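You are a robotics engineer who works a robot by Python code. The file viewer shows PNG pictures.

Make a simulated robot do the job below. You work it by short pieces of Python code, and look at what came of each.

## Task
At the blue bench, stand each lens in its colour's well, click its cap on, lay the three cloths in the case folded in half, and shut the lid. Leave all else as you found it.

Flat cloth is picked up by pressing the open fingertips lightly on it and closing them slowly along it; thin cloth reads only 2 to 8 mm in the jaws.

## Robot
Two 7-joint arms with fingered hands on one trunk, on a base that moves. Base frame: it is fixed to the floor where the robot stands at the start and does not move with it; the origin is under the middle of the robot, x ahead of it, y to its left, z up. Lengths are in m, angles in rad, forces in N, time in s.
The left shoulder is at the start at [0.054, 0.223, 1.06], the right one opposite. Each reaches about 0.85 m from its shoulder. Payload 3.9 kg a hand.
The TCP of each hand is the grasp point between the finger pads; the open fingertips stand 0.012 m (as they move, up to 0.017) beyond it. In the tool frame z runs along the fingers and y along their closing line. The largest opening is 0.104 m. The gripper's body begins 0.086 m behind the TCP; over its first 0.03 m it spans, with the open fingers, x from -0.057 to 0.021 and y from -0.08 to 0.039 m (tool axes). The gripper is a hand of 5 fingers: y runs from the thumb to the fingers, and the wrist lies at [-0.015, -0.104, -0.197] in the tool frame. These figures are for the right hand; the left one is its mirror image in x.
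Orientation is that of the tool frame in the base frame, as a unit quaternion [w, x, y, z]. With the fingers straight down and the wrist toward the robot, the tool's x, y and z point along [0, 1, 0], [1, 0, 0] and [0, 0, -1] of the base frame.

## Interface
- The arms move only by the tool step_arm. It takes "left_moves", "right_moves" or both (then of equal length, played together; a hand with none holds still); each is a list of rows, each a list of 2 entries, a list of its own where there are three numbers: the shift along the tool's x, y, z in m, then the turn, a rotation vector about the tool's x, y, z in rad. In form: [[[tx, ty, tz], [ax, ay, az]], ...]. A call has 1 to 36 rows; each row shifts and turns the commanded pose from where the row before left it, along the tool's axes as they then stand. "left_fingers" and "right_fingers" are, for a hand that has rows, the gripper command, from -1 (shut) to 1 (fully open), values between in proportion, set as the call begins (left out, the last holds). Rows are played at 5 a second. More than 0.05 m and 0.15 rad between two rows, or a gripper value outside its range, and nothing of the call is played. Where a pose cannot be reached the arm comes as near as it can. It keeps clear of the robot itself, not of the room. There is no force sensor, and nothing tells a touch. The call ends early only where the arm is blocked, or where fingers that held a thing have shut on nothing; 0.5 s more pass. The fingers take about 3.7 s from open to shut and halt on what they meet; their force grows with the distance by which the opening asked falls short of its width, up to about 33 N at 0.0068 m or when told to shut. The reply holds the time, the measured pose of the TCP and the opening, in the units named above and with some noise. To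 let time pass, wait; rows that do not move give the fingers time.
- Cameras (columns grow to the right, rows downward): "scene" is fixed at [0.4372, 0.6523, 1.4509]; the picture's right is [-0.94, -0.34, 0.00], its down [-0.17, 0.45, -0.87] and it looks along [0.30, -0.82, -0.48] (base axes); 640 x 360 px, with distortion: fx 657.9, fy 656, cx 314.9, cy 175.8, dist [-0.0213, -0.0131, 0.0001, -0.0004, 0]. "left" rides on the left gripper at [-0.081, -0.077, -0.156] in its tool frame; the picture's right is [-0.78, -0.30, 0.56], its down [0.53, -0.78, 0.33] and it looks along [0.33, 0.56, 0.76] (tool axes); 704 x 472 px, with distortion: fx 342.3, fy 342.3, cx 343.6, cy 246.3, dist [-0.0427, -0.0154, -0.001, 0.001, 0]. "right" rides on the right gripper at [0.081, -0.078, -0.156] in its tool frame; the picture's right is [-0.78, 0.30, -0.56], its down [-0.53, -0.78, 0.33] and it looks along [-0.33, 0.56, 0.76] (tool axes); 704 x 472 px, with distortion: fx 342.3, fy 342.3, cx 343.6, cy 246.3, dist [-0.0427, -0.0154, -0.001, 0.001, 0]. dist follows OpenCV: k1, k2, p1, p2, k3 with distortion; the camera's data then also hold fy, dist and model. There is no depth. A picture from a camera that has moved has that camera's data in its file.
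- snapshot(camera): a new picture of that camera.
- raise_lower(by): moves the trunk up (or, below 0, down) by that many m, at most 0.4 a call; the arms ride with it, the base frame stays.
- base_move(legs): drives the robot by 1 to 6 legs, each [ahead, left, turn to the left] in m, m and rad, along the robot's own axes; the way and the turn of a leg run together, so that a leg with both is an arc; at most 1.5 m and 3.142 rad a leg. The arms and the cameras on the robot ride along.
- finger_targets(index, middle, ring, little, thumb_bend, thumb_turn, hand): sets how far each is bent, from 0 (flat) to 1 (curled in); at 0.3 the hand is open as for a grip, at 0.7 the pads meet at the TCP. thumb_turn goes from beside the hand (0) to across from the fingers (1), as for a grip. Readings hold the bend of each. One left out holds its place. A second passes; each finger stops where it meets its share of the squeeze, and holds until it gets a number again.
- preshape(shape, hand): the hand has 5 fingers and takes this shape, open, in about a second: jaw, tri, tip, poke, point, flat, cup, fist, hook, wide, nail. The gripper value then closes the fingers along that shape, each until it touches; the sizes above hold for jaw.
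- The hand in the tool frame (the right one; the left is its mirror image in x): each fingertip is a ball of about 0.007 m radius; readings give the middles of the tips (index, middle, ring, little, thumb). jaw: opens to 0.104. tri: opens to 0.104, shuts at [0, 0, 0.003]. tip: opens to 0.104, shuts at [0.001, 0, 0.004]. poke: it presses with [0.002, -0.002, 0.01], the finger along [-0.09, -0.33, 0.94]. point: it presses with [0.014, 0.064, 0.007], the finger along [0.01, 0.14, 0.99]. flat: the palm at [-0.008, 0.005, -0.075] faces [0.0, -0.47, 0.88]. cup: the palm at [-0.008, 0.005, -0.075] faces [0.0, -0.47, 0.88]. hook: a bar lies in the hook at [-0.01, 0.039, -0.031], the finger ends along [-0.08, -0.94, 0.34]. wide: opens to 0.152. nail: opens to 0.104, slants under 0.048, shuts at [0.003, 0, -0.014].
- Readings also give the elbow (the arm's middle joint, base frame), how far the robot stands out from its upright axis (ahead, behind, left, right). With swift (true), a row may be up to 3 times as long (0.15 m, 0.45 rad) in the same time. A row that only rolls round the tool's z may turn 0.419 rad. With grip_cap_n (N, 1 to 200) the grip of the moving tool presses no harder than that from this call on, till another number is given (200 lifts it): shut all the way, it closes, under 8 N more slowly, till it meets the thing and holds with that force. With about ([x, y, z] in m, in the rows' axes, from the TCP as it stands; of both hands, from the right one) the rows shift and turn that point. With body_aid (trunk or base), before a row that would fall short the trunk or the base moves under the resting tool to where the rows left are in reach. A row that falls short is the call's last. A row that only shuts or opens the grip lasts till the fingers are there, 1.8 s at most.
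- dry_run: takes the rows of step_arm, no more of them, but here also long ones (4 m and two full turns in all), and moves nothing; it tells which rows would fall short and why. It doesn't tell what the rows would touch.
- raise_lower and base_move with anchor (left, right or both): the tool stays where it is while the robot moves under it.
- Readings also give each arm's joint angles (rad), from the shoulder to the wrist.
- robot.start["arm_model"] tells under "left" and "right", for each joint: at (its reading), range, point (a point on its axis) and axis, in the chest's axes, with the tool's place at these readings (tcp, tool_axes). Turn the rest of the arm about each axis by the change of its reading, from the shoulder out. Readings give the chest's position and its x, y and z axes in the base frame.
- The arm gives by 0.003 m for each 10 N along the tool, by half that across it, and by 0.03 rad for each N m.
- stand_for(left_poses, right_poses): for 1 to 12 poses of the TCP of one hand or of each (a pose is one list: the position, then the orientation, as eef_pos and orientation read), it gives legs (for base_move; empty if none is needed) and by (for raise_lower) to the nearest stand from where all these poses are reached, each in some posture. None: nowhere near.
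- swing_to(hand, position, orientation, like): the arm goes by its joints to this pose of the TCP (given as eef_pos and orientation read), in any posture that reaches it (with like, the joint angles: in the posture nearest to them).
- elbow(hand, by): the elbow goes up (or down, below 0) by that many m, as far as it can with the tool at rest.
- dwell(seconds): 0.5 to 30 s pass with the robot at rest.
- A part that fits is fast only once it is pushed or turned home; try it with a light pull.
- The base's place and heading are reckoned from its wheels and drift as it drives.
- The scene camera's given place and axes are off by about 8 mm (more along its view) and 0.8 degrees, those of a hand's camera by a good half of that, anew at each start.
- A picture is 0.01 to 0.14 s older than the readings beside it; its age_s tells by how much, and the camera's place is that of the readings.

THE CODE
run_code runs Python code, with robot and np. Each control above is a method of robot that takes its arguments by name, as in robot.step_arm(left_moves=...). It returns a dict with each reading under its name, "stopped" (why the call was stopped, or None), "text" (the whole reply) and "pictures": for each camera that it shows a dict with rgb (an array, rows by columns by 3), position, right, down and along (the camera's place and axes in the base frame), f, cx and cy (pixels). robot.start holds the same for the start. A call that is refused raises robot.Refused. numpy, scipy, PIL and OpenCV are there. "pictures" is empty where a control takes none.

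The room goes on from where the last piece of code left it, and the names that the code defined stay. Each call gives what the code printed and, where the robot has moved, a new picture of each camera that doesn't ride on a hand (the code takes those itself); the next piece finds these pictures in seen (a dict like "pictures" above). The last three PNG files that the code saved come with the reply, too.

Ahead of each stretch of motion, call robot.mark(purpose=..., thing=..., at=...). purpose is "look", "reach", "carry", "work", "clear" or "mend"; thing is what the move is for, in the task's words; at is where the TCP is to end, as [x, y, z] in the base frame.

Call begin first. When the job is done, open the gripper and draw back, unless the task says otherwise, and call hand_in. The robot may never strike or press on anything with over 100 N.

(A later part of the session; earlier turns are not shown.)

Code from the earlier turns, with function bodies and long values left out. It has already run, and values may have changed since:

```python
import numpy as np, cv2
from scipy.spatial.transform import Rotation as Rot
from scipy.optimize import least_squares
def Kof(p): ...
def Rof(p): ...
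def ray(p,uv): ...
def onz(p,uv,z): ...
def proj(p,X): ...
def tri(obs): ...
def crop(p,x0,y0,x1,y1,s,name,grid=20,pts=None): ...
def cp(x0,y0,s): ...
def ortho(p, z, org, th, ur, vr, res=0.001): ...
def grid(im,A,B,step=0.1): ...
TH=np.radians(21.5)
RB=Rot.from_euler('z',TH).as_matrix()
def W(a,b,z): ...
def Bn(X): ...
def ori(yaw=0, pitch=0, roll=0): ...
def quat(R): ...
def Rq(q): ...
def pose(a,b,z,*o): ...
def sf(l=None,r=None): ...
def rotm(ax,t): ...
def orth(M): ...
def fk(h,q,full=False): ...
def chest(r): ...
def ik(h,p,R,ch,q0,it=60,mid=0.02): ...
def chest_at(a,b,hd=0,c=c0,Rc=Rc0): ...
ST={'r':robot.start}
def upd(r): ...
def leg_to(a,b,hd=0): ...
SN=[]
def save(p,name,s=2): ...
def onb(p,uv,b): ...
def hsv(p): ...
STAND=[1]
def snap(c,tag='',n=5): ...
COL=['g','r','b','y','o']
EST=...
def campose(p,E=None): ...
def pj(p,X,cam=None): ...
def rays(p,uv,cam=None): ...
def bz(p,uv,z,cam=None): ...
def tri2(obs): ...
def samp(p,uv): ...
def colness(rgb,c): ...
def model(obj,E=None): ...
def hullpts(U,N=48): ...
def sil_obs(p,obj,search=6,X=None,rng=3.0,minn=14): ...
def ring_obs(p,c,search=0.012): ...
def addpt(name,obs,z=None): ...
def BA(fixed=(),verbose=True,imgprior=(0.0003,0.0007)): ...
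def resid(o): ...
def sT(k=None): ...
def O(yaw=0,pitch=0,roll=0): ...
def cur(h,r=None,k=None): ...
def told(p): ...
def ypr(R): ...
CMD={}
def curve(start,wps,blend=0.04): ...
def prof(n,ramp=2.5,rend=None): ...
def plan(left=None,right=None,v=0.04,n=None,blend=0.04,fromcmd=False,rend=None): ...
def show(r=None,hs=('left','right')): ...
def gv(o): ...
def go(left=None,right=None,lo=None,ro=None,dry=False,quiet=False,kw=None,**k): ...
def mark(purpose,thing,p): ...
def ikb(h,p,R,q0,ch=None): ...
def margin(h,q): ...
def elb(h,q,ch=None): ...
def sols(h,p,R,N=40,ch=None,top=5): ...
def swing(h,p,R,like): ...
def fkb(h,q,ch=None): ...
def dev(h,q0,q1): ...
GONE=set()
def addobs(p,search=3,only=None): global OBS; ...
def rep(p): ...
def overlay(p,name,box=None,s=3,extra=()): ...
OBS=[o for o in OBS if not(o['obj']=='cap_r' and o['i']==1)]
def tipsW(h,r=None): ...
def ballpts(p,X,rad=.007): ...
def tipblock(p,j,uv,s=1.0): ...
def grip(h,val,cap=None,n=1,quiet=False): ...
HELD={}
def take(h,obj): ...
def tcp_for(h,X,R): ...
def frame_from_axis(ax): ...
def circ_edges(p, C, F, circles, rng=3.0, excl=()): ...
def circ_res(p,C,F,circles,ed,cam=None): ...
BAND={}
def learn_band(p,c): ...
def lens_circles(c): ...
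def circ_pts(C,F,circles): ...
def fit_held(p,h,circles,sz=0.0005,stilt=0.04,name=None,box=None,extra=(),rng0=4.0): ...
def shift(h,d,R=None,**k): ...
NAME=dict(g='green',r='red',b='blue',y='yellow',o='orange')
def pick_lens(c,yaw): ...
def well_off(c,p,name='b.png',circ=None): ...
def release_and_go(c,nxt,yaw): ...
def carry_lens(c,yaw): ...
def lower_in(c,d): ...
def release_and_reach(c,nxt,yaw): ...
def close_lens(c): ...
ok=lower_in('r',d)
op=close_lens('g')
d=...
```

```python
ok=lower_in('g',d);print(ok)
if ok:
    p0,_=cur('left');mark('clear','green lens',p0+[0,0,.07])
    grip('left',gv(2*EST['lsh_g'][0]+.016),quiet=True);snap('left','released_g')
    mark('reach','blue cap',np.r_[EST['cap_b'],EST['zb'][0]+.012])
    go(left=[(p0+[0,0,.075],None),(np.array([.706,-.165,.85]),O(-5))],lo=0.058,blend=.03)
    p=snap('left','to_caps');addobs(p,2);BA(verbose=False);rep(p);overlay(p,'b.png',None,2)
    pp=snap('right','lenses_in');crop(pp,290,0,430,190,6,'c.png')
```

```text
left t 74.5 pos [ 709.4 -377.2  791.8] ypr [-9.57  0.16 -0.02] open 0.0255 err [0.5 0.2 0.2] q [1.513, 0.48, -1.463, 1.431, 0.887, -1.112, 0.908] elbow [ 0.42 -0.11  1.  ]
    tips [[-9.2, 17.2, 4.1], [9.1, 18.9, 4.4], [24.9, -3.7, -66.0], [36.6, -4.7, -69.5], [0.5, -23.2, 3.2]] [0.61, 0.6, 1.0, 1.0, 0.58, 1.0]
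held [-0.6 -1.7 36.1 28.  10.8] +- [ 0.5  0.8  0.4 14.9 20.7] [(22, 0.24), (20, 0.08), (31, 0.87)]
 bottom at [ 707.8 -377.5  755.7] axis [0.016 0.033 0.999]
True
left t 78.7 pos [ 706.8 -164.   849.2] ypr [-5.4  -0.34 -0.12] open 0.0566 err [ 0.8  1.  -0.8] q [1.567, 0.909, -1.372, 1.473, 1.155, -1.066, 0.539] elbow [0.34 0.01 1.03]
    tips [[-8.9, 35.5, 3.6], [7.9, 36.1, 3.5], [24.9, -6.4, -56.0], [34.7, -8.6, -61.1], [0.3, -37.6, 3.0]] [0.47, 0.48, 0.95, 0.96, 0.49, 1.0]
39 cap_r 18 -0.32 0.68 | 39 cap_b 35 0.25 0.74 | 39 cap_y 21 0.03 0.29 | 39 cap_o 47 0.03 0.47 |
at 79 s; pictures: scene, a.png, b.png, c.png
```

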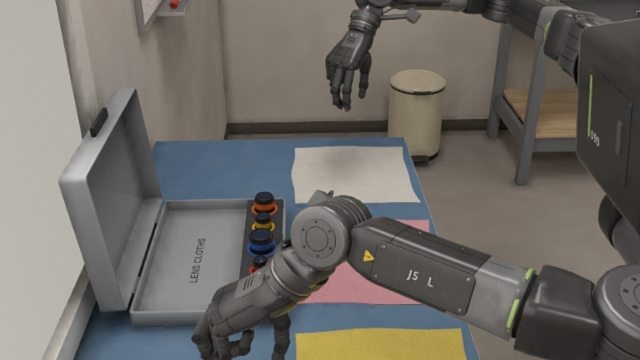

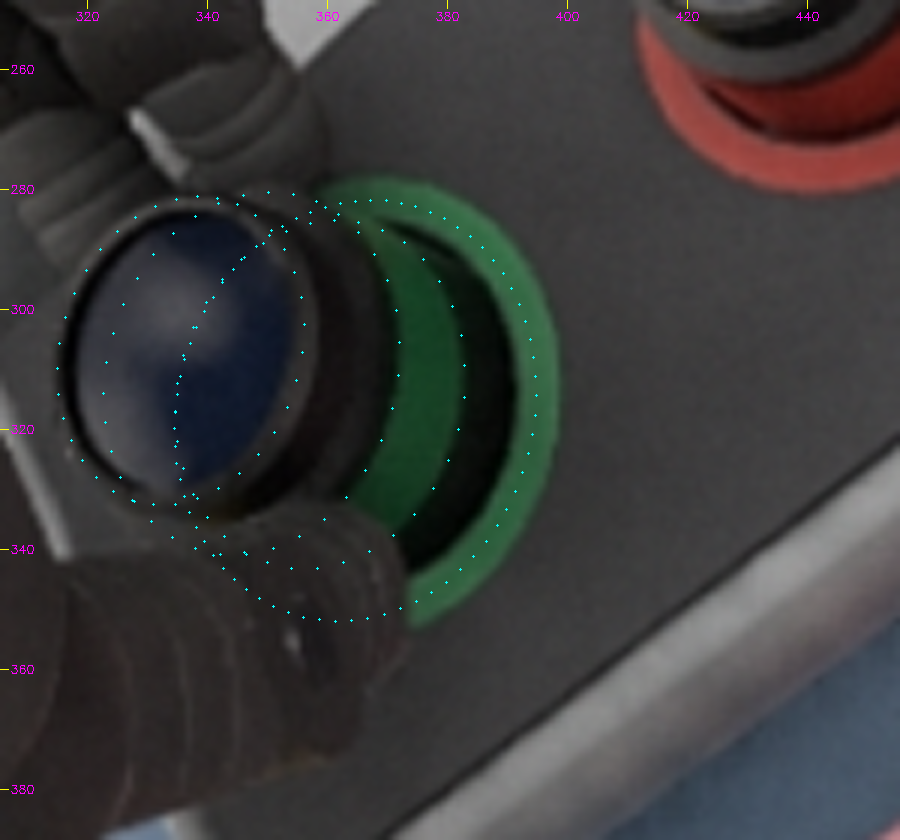

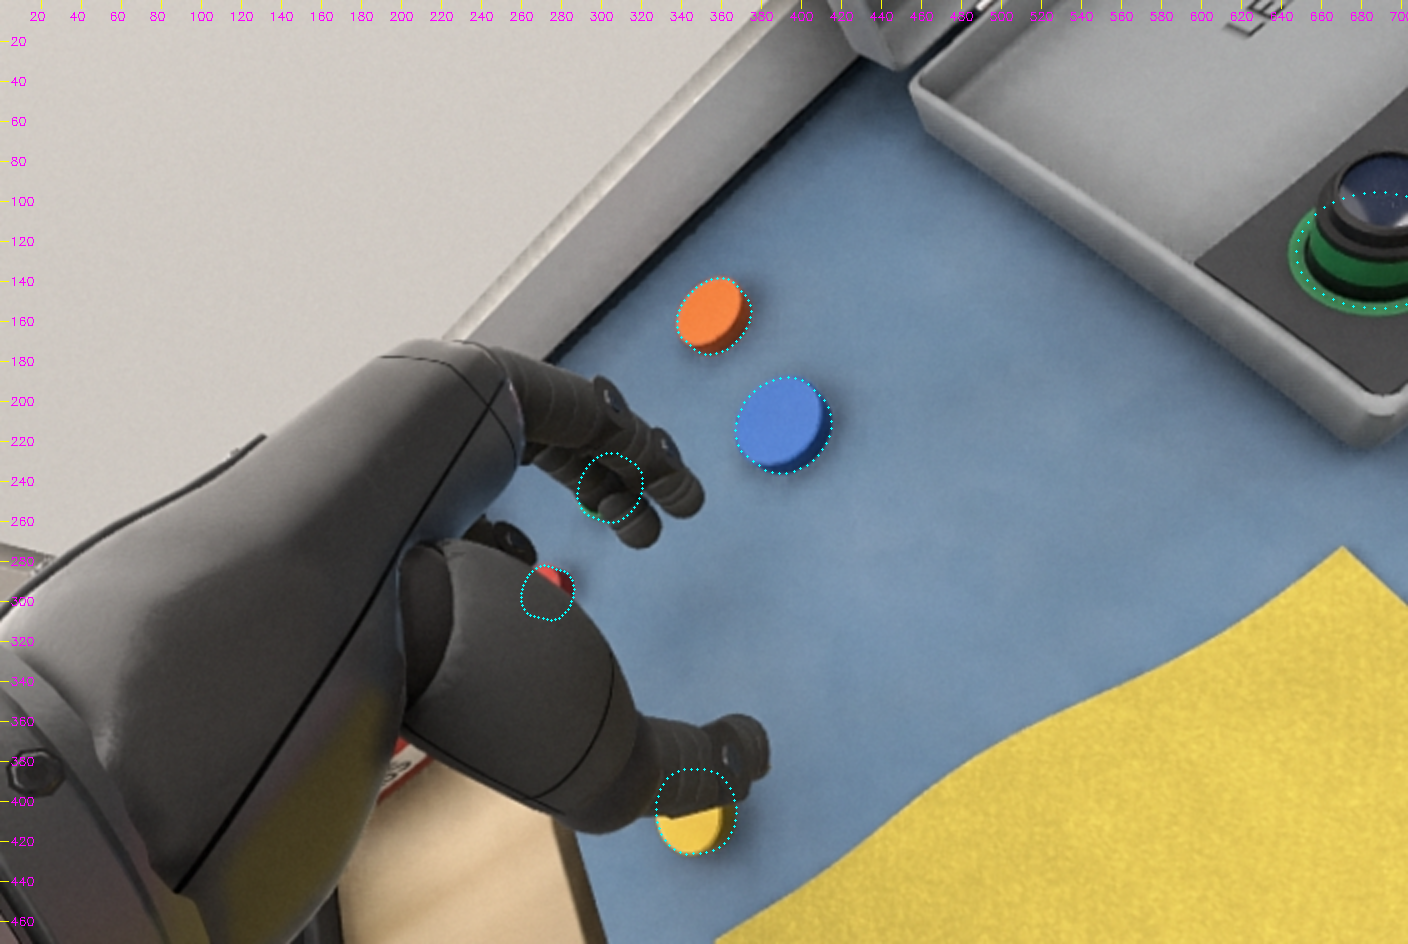

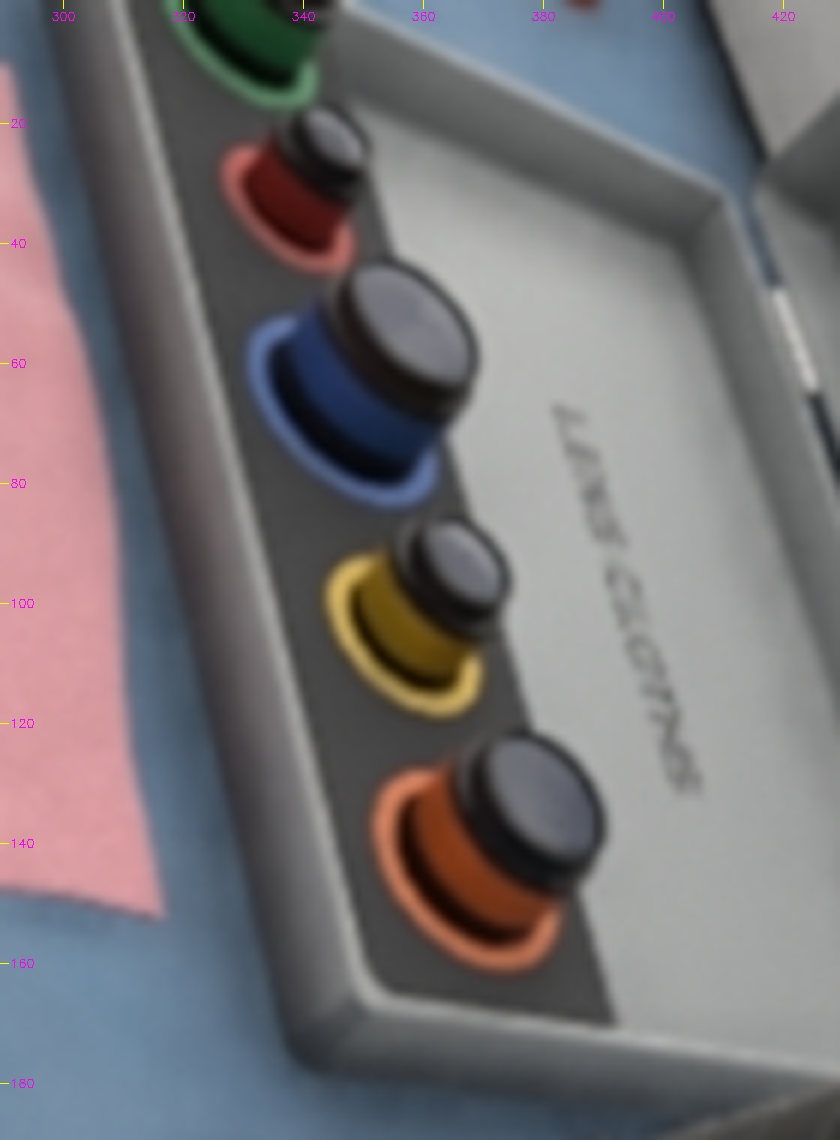

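```python
def base_by(da,db,**k):
    x,y,h=ST['r']['robot x, y, heading'];Rz,t=sT();d=(RB@Rz.T@np.array([da,db,0]))[:2];d=np.array([[np.cos(h),np.sin(h)],[-np.sin(h),np.cos(h)]])@d
    old=EST.get('stand%d'%STAND[0],np.zeros(3)).copy()
    r=upd(robot.base_move(legs=[[float(d[0]),float(d[1]),0.0]],**k));STAND[0]+=1;EST['stand%d'%STAND[0]]=old;CMD.clear()
    print('base',np.round(Bn([*r['robot x, y, heading'][:2],0]),4),np.degrees(r['robot x, y, heading'][2]-TH),r['stopped'],r['chest position'],r['trunk travel left (down, up)']);return r
r=base_by(.104,-.034)
p=snap('left','over_cap_b');q_=snap('right','stand2')
addobs(p,6,only=['cap_'+c for c in COL]);addobs(q_,4,only=['well_'+c for c in COL]);BA(verbose=False)
addobs(p,1,only=['cap_'+c for c in COL]);BA(verbose=False);rep(p);rep(q_)
for k in['stand2','cap_b','csh_b','csh_o','csh_g','csh_y','csh_r']:print(k,np.round(EST[k]*1000,1))
show();overlay(p,'a.png',None,2);overlay(q_,'b.png',None,2)
```

```text
base [ 0.1718 -0.4954  0.    ] -0.988110934316531 None [0.3536, -0.3944, 1.0666] [-0.184, 0.207]
41 cap_r 24 -0.03 0.29 | 41 cap_b 35 0.46 0.88 | 41 cap_o 40 0.01 0.51 | 
42 well_b 16 0.09 0.24 | 42 well_o 14 0.01 0.06 | 
stand2 [-0.1  0.6  2. ]
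cap_b [ 810.3 -198.4]
csh_b [21.1 12.5]
csh_o [19.4 12. ]
csh_g [17.7 11.2]
csh_y [15.7 11.4]
csh_r [13.5 11.8]
left t 80.7 pos [ 811.7 -199.9  849.9] ypr [-5.54 -0.16  0.02] open 0.0566 err  q [1.567, 0.909, -1.372, 1.475, 1.154, -1.066, 0.541] elbow [ 0.44 -0.03  1.03]
    tips [[-8.9, 35.5, 3.6], [7.9, 36.1, 3.5], [24.9, -6.4, -56.0], [34.7, -8.6, -61.1], [0.3, -37.6, 3.0]] [0.47, 0.48, 0.95, 0.96, 0.49, 1.0]
right t 80.7 pos [ 634.4 -886.2  899.8] ypr [55.06  0.33  0.15] open 0.057 err  q [1.885, 1.405, -1.641, 1.681, 2.046, -1.164, -0.768] elbow [ 0.29 -1.04  1.07]
    tips [[8.8, 36.5, 4.3], [-8.1, 36.4, 4.0], [-25.8, -7.5, -55.3], [-36.2, -8.2, -61.7], [-0.3, -36.5, 2.4]] [0.48, 0.48, 0.95, 0.96, 0.49, 1.0]
at 81 s; pictures: scene, a.png, b.png
```

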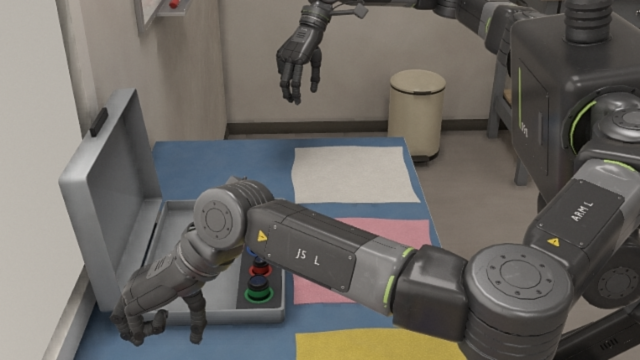

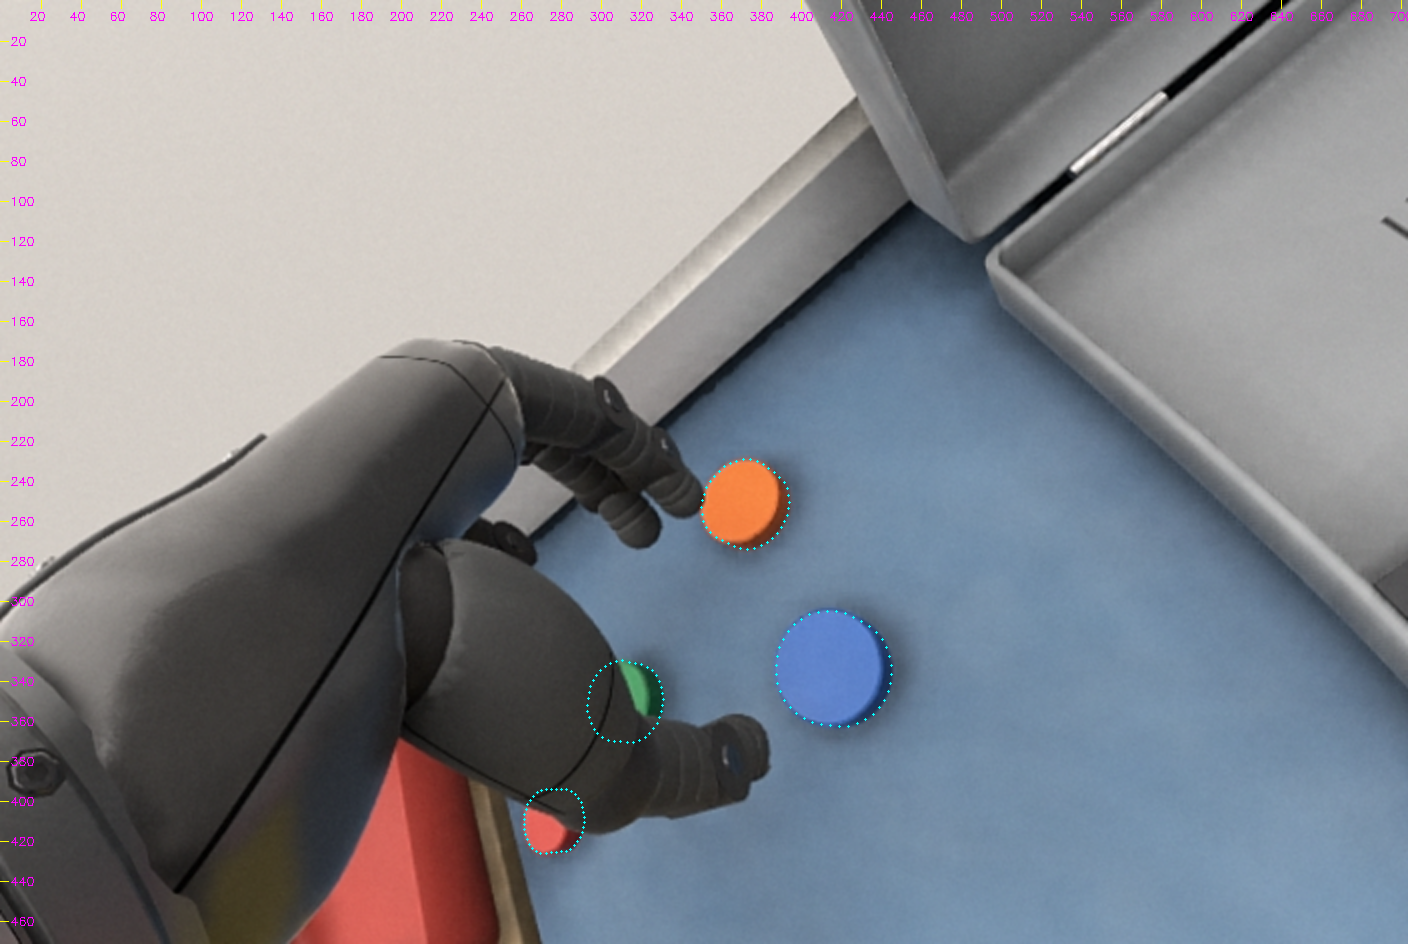

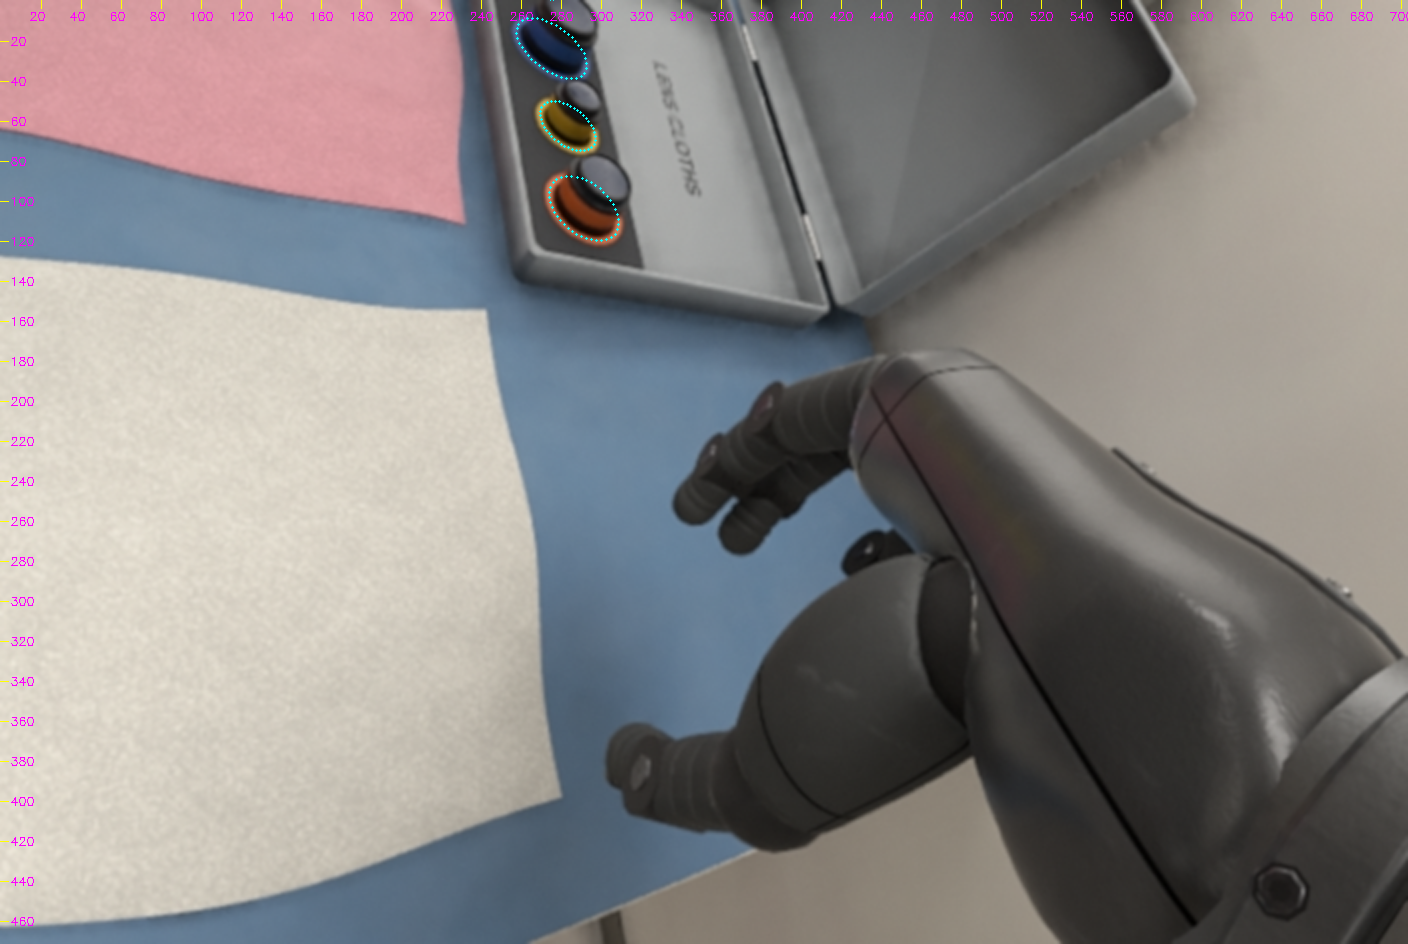

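```python
zb=EST['zb'][0];cb=np.r_[EST['cap_b'],zb]
mark('reach','blue cap',cb+[0,0,.012])
go(left=[(cb+[0,0,.05],O(-5)),(cb+[0,0,.0115],O(-5))],v=0.03,rend=5)
p=snap('left','at_cap_b');addobs(p,2,only=['cap_'+c for c in COL]);rep(p)
def cap_circles(c):
    r_,h=EST['csh_'+c];return [(r_,0,'front','-'+c),(r_-.0004,h,'back','-'+c),(r_-.0004,h,'front','down')]
crop(p,280,230,420,380,7,'a.png',pts=pj(p,np.r_[circ_pts(cb,np.eye(3),cap_circles('b')),ballpts(p,tipsW('left')[[0,1,4]])]))
print(np.round((tipsW('left')[:,2]-zb)*1000,1))
```

```text
left t 82.3 pos [ 810.4 -198.3  753.8] ypr [-4.97 -0.16  0.02] open 0.0566 err [0.1 0.1 0.2] q [1.391, 0.883, -1.396, 1.422, 1.03, -0.894, 0.595] elbow [ 0.44 -0.04  0.99]
    tips [[-8.9, 35.5, 3.6], [7.9, 36.1, 3.5], [24.9, -6.4, -56.0], [34.7, -8.6, -61.1], [0.3, -37.6, 3.0]] [0.47, 0.48, 0.95, 0.96, 0.49, 1.0]
43 cap_r 25 -0.27 0.7 | 43 cap_o 21 0.04 0.46 | 
[ 8.   8.1 67.7 72.9  8.8]
at 82 s; pictures: scene, a.png
```

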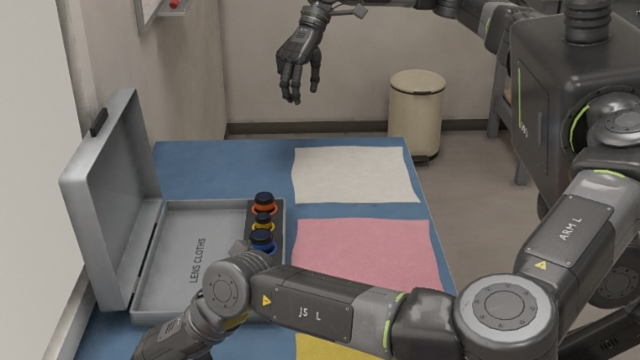

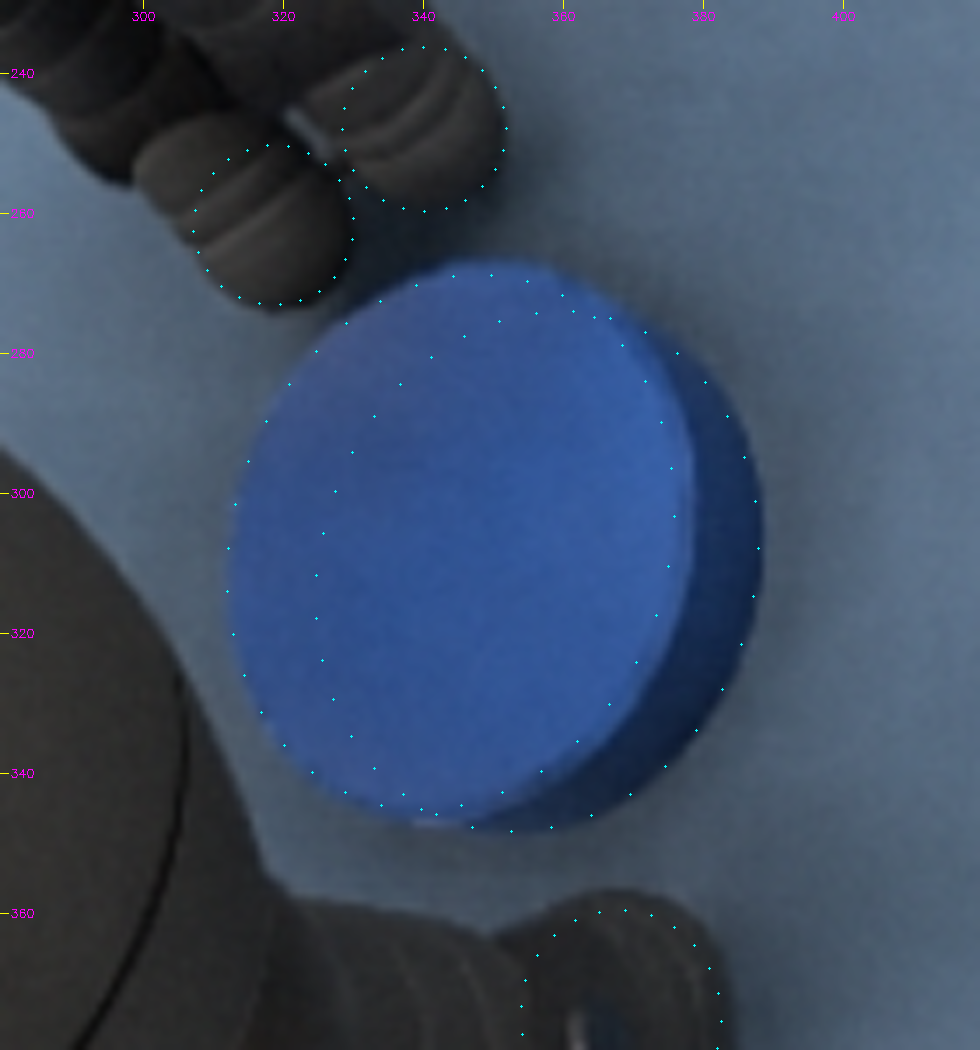

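```python
def cap_circles(c,sh=None):
    r_,h=EST['csh_'+c] if sh is None else sh;return [(r_,0,'front','-'+c),(r_-.0003,h,'back','-'+c),(r_-.0005,h-.0003,'front','down')]
def fit_cap(p,c,free=True,name=None):
    x=np.r_[EST['cap_'+c],EST['csh_'+c]];x0=x.copy();zb=EST['zb'][0];I=np.eye(3);excl=[np.r_[u,15] for u in pj(p,tipsW('left',p['r'])[[4]])]
    for rng in(4,2.5,1.5):
        ed=circ_edges(p,np.r_[x[:2],zb],I,cap_circles(c,x[2:]),rng,excl)
        def f(x):
            r_=circ_res(p,np.r_[x[:2],zb],I,cap_circles(c,x[2:]),ed)/.5;return np.r_[np.sign(r_)*np.sqrt(np.log1p(r_**2))*.6,(x-x0)/np.array([.004,.004,.002,.002 if free else .0002])]
        x=least_squares(f,x,x_scale=1e-3).x
    print('cap',c,np.round(x*1000,1),'was',np.round(x0*1000,1),len(ed));EST['cap_'+c]=x[:2];EST['csh_'+c]=x[2:]
    if name: crop(p,280,230,420,380,6,name,pts=pj(p,circ_pts(np.r_[x[:2],zb],I,cap_circles(c))))
fit_cap(p,'b',name='a.png')
r=grip('left',-1,cap=15);pb=snap('left','grip_cap_b');GONE.add('cap_b');take('left','cap_b')
C,F=fit_held(pb,'left',cap_circles('b'),name='b.png')
```

```text
cap b [ 811.2 -197.9   22.3   10. ] was [ 810.3 -198.4   21.1   12.5] 85
left t 84.1 pos [ 810.3 -198.5  754. ] ypr [-4.97 -0.23  0.11] open 0.0369 err [ 0.  -0.1  0.4] q [1.391, 0.883, -1.396, 1.422, 1.03, -0.894, 0.595] elbow [ 0.44 -0.04  0.99]
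    tips [[-8.6, 22.9, 4.3], [8.4, 24.2, 4.8], [25.2, -6.8, -61.1], [35.5, -6.8, -66.9], [-0.2, -28.4, 2.1]] [0.58, 0.57, 0.99, 1.0, 0.55, 1.0]
in hand [ 0.6  0.9 11.9  0.   0. ]
held [ 0.5 -2.1 11.9 16.8  3.2] +- [ 0.3  0.3  0.4 11.2 12.8] [(19, -0.07), (38, -0.05), (18, 0.11)]
 bottom at [ 808.2 -197.8  742.1] axis [0.005 0.016 1.   ]
at 84 s; pictures: scene, a.png, b.png
```

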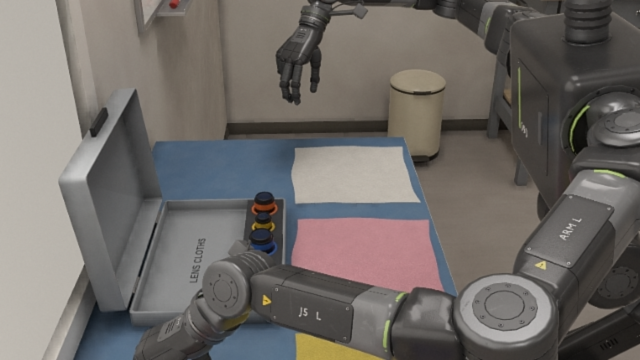

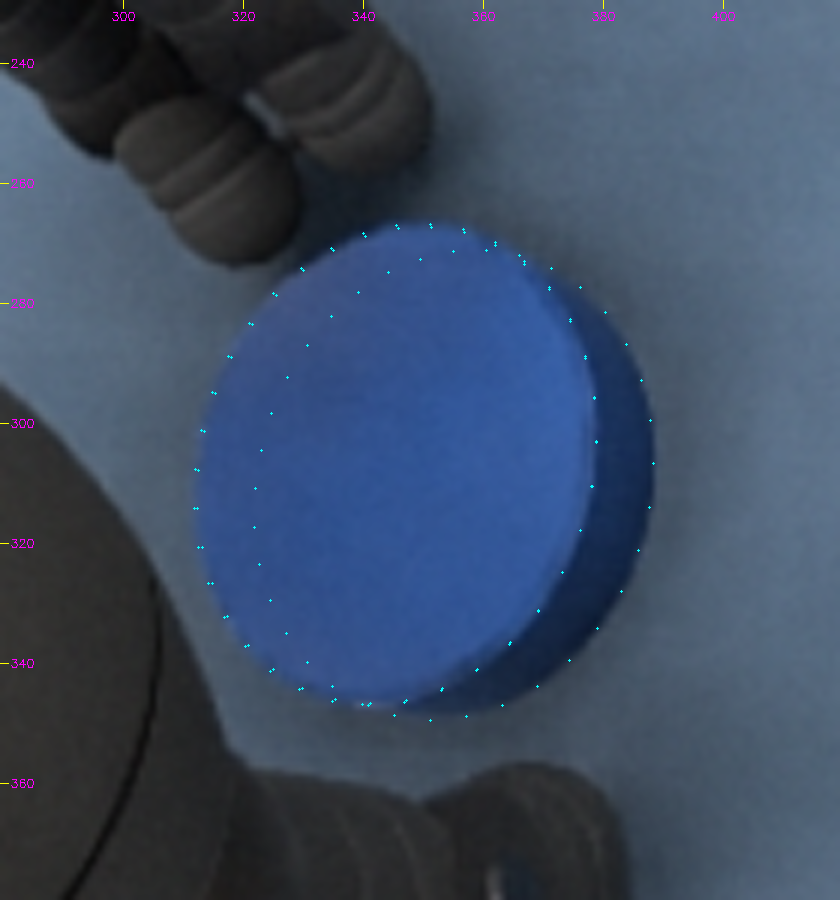

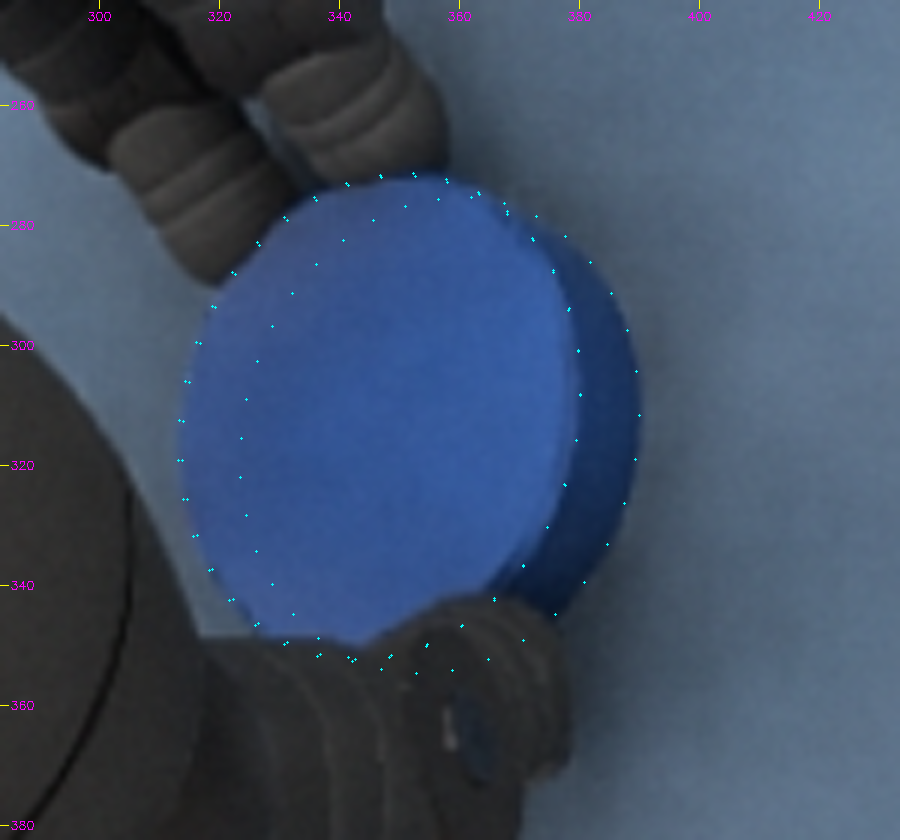

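```python
LTOP=lambda c:EST['zw'][0]-.016+EST['lsh_'+c][1]
mark('carry','blue cap',np.r_[EST['well_b'][:2],LTOP('b')+.006])
r=shift('left',[0,0,.035],v=0.012)
p=snap('left','lift_cap_b');C,F=fit_held(p,'left',cap_circles('b'),sz=.001,name='b.png')
```

```text
left t 85.4 pos [ 810.8 -198.3  788.2] ypr [-4.97 -0.23  0.11] open 0.0365 err [ 0.5  0.1 -0.8] q [1.461, 0.901, -1.4, 1.454, 1.075, -0.953, 0.585] elbow [ 0.44 -0.03  1.01]
    tips [[-8.6, 22.9, 4.3], [8.4, 24.2, 4.8], [25.0, -3.8, -64.5], [36.1, -6.0, -70.2], [-0.2, -28.4, 2.1]] [0.58, 0.57, 1.0, 1.0, 0.55, 1.0]
held [ 0.1 -2.5 11.9 38.4  9.9] +- [ 0.3  0.3  0.6 11.7 12.4] [(20, -0.07), (36, 0.03), (17, 0.11)]
 bottom at [ 808.3 -198.   776.3] axis [0.013 0.037 0.999]
at 85 s; pictures: scene, b.png
```

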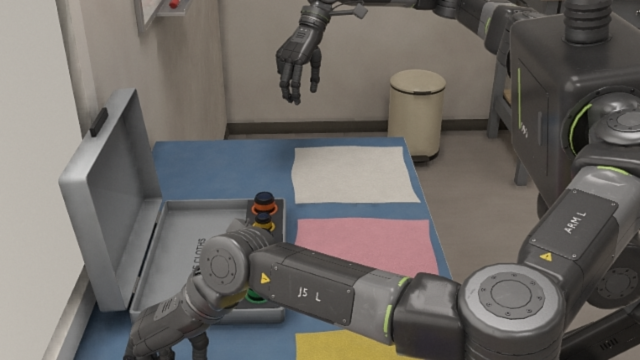

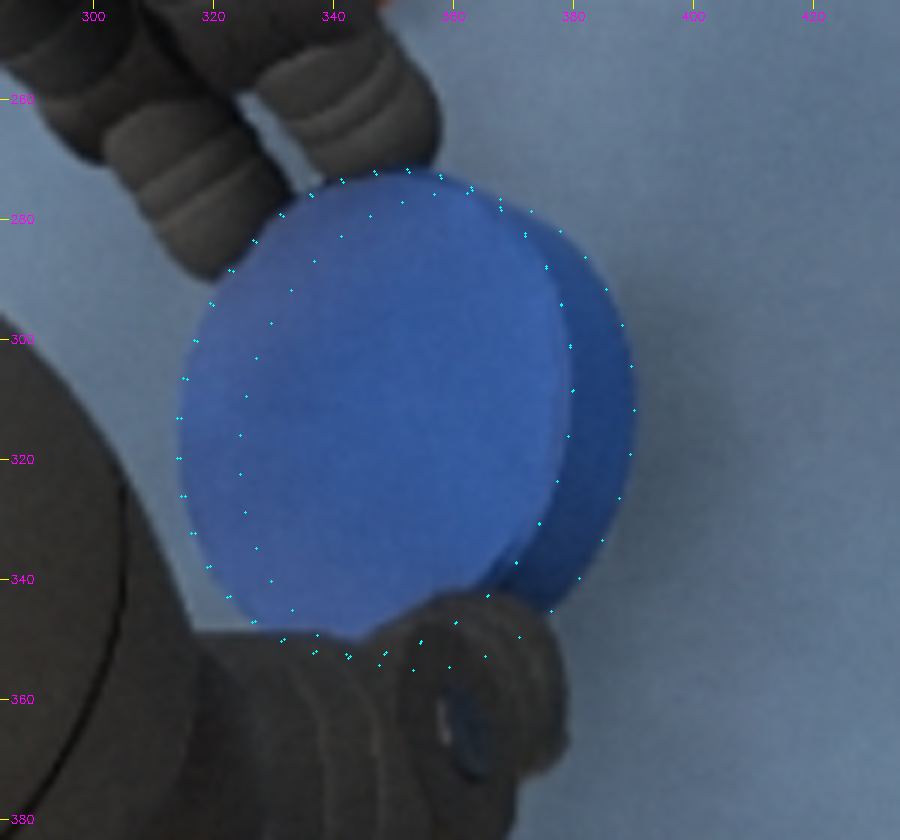

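```python
def reg_img(p,only=None):
    addobs(p,2,only=only or ['well_'+k for k in COL]);k='img%d'%p['i'];EST.setdefault(k,np.zeros(6));ob=[o for o in OBS if o['i']==p['i']]
    def f(x):
        EST[k]=x;r_=np.concatenate([resid(o) for o in ob]+[np.zeros(1)])/.35;return np.r_[np.sign(r_)*np.sqrt(np.log1p(r_**2))*.6,x/np.array([.0004]*3+[.001]*3)]
    EST[k]=least_squares(f,EST[k],x_scale=1e-3).x;print('img',p['i'],np.round(EST[k]*1000,1),[(o['obj'],len(o['uv'])) for o in ob])
LP={}
def neck_circles(c):
    r_,h=EST['lsh_'+c];dn,hn=EST['neck'];return [(r_,BAND[c][0],'front','-'+c),(r_,BAND[c][1],'front','+'+c),(r_-dn,h,'back','up'),(r_-dn,h,'front','down')]
def fit_lens(p,c,circ=None,sz=.0004,name=None,x0=None,sxy=.002):
    circ=circ or neck_circles(c);x=np.r_[EST['well_'+c][:2],EST['zw'][0]-.016] if x0 is None else x0.copy();x0=x.copy();I=np.eye(3);excl=[np.r_[u,16] for u in pj(p,tipsW(p['cam'],p['r']) if False else (np.array(p['r'][p['cam']+'_fingertips'])@cur(p['cam'],p['r'],p['stand'])[1].T+cur(p['cam'],p['r'],p['stand'])[0])[[4]])]
    for rng in(3,2,1.5):
        ed=circ_edges(p,x,I,circ,rng,excl)
        if len(ed)<6:print('few edges');return x
        def f(x):
            r_=circ_res(p,x,I,circ,ed)/.5;return np.r_[np.sign(r_)*np.sqrt(np.log1p(r_**2))*.6,(x-x0)/np.array([sxy,sxy,sz])]
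        x=least_squares(f,x,x_scale=1e-3).x
    r_=circ_res(p,x,I,circ,ed);ci=np.array([e[0] for e in ed])
    print('lens',c,np.round(x*1000,1),'rel well',np.round((x-np.r_[EST['well_'+c][:2],EST['zw'][0]])*1000,1),[(int((ci==k).sum()),round(float(np.median(r_[ci==k])),2)) for k in set(ci)])
    if name:
        u,v=pj(p,x+[0,0,.03])[0].astype(int);crop(p,max(u-70,0),max(v-65,0),min(u+70,704),min(v+65,472),6,name,pts=pj(p,circ_pts(x,I,circ)))
    return x
for c in COL:
    p=[q for q in SN if q['tag']=='released_'+c][-1];reg_img(p);LP[c]=fit_lens(p,c,name='a.png' if c=='b' else None)
def level(h,yaw):
    # tool orientation that stands the held thing's axis upright
    H=HELD[h];ax=H['ax0']+np.array([H['x'][3],H['x'][4],0]);R=O(yaw);v=R@ax/np.linalg.norm(ax);w=np.cross(v,[0,0,1.]);return Rot.from_rotvec(w).as_matrix()@R
def carry_cap(c,yaw,gap=.010,k=0.7):
    top=LP[c]+[0,0,EST['lsh_'+c][1]];Rt=(Rot.from_rotvec(k*Rot.from_matrix(level('left',yaw)@O(yaw).T).as_rotvec()).as_matrix())@O(yaw);p0,_=cur('left');tgt=tcp_for('left',top+[0,0,gap],Rt)
    mark('carry',NAME[c]+' cap',tcp_for('left',top-[0,0,.006],Rt))
    go(left=[(np.r_[p0[:2],.855],None),(np.r_[tgt[:2],.855],Rt),(tgt,Rt)],blend=.04,rend=4)
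    p=snap('left','cap_over_'+c);reg_img(p)
    x=fit_lens(p,c,circ=neck_circles(c)[:2]+neck_circles(c)[3:],x0=LP[c],sz=.0003,sxy=.0007)
    C,F=fit_held(p,'left',cap_circles(c),sz=.0007,name='b.png',extra=[circ_pts(x,np.eye(3),neck_circles(c)[:3])])
    LP[c]=x;d=x+[0,0,EST['lsh_'+c][1]]-C;print('off',np.round(d*1000,2));return d
d=carry_cap('b',-25)
```

```text
img 38 [0. 0. 0. 0. 0. 0.] []
lens g [ 708.1 -376.8  755.5] rel well [  0.6   0.2 -16.1] [(27, -0.16), (29, 0.12), (32, 0.47), (9, -1.57)]
img 33 [ 0.2 -0.2 -0.1  0.2  0.3  0. ] [('well_o', 16)]
lens r [ 708.2 -437.   755.2] rel well [ -0.1  -0.1 -16.3] [(30, 0.2), (30, 0.05), (28, 0.71), (4, 0.16)]
img 28 [ 0.2  0.1  0.  -0.2  0.2 -0.3] [('well_g', 16), ('well_r', 15)]
lens b [ 709.9 -500.7  755.8] rel well [  0.9   0.1 -15.7] [(28, 0.03), (28, -0.09), (31, -0.1), (10, -0.25)]
img 22 [ 0.2  0.1  0.  -0.1  0.3 -0.2] [('well_b', 20)]
lens y [ 709.6 -565.   755.4] rel well [ -0.2   0.8 -16.1] [(30, 0.06), (30, 0.1), (14, 0.64), (9, -1.52)]
img 14 [ 0.1 -0.3  0.2  0.4 -0.2  0.1] [('well_r', 36), ('well_b', 36), ('well_y', 36)]
lens o [ 710.1 -627.9  756. ] rel well [ -0.5  -0.2 -15.5] [(29, -0.17), (29, -0.03), (29, -0.33), (7, -1.59)]
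left t 88.4 pos [ 711.6 -502.9  822.3] ypr [-24.8    0.6    1.48] open 0.0372 err [-0.3 -0.8  0.1] q [1.536, 0.431, -1.464, 1.77, 0.86, -1.25, 0.969] elbow [ 0.53 -0.16  1.  ]
    tips [[-8.6, 22.9, 4.3], [7.6, 24.2, 1.8], [25.0, -3.8, -64.5], [36.1, -6.0, -70.2], [-0.2, -28.4, 2.1]] [0.58, 0.57, 1.0, 1.0, 0.55, 1.0]
img 46 [0. 0. 0. 0. 0. 0.] []
lens b [ 710.  -500.2  755.9] rel well [  1.    0.6 -15.7] [(28, -0.06), (26, -0.02), (18, 0.63)]
held [ 0.9 -2.4 11.6 17.8  9.3] +- [ 0.3  0.3  0.5 11.8 13. ] [(21, -0.35), (37, -0.02), (18, 0.23)]
 bottom at [ 710.  -500.9  810.7] axis [-0.007 -0.003  1.   ]
off [ -0.01   0.68 -10.36]
at 88 s; pictures: scene, a.png, b.png
```

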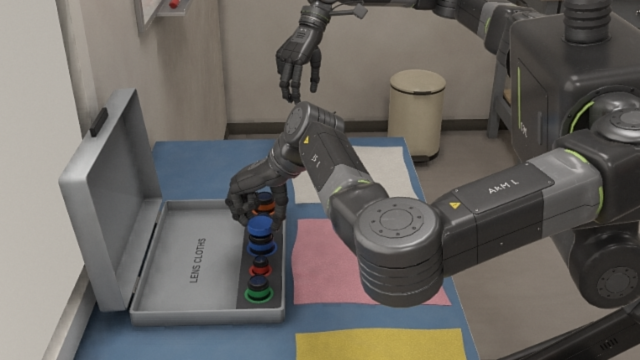

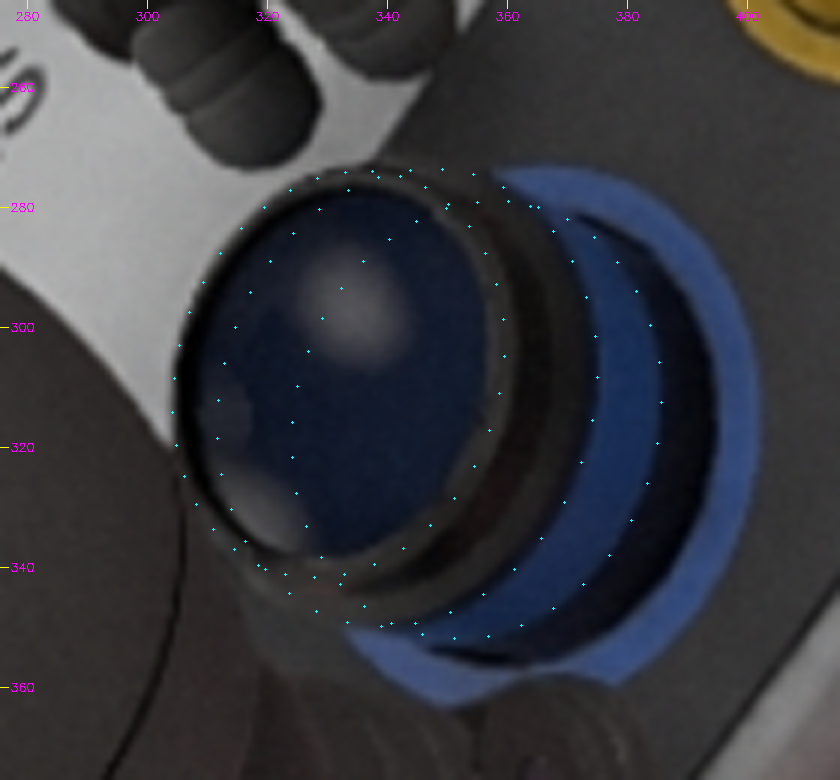

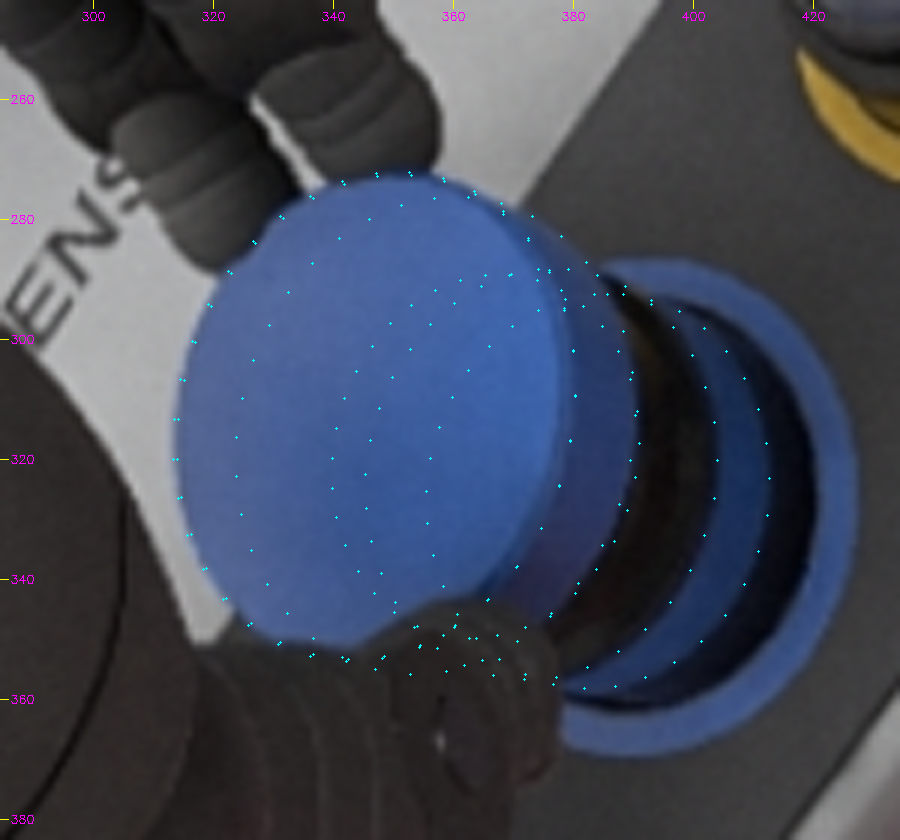

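```python
def fit_cap_on(p,c,name='a.png',sxy=.0004):
    # cap on the lens axis: height free
    pos,R=cur('left',p['r'],p['stand']);H=HELD['left'];C0=pos+R@H['x'][:3];circ=cap_circles(c);x=np.r_[LP[c][:2],C0[2],0,0];x0=x.copy()
    CF=lambda x:(x[:3],frame_from_axis(np.array([x[3],x[4],1])));excl=[np.r_[pj(p,tipsW('left',p['r']))[4],17]]
    for rng in(5,3,1.5):
        ed=circ_edges(p,*CF(x),circ,rng,excl)
        def f(x):
            r_=circ_res(p,*CF(x),circ,ed)/.5;return np.r_[np.sign(r_)*np.sqrt(np.log1p(r_**2))*.6,(x-x0)/np.array([sxy,sxy,.01,.04,.04])]
        x=least_squares(f,x,x_scale=[1e-3]*3+[.03]*2).x
    top=LP[c][2]+EST['lsh_'+c][1]
    print('cap rel lens top',np.round((x[:3]-np.r_[LP[c][:2],top])*1000,1),'tilt',np.round(x[3:],3),'in hand',np.round(R.T@(x[:3]-pos)*1000,1),'was',np.round(H['x'][:3]*1000,1))
    if name: crop(p,290,240,430,380,6,name,pts=pj(p,np.r_[circ_pts(*CF(x),circ[:2]),circ_pts(LP[c],np.eye(3),neck_circles(c)[:2])[::1]]))
    return x
mark('work','blue cap',cur('left')[0]+[0,0,-.017])
p0,R=cur('left');go(left=[(p0+[d[0],d[1],d[2]+.002],R),(p0+[d[0],d[1],d[2]-.008],R)],v=0.005,blend=.001)
p=snap('left','press1_b');fit_cap_on(p,'b');crop(p,290,240,430,380,6,'b.png')
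q_=snap('right','press1_b');crop(q_,230,0,340,130,8,'c.png')
```

```text
left t 90.1 pos [ 711.8 -502.5  806.7] ypr [-24.8    0.6    1.48] open 0.0372 err [ 0.3 -0.3  2.8] q [1.518, 0.431, -1.494, 1.758, 0.836, -1.216, 0.981] elbow [ 0.53 -0.16  1.  ]
    tips [[-8.6, 22.9, 4.3], [8.8, 24.0, 2.9], [25.0, -3.8, -64.5], [36.1, -6.0, -70.2], [-1.3, -28.7, 2.6]] [0.58, 0.58, 1.0, 1.0, 0.55, 1.0]
cap rel lens top [ 0.2 -0.3 -4.3] tilt [ 0.002 -0.009] in hand [ 0.8 -2.4 10.6] was [ 0.9 -2.4 11.6]
at 90 s; pictures: scene, a.png, b.png, c.png
```

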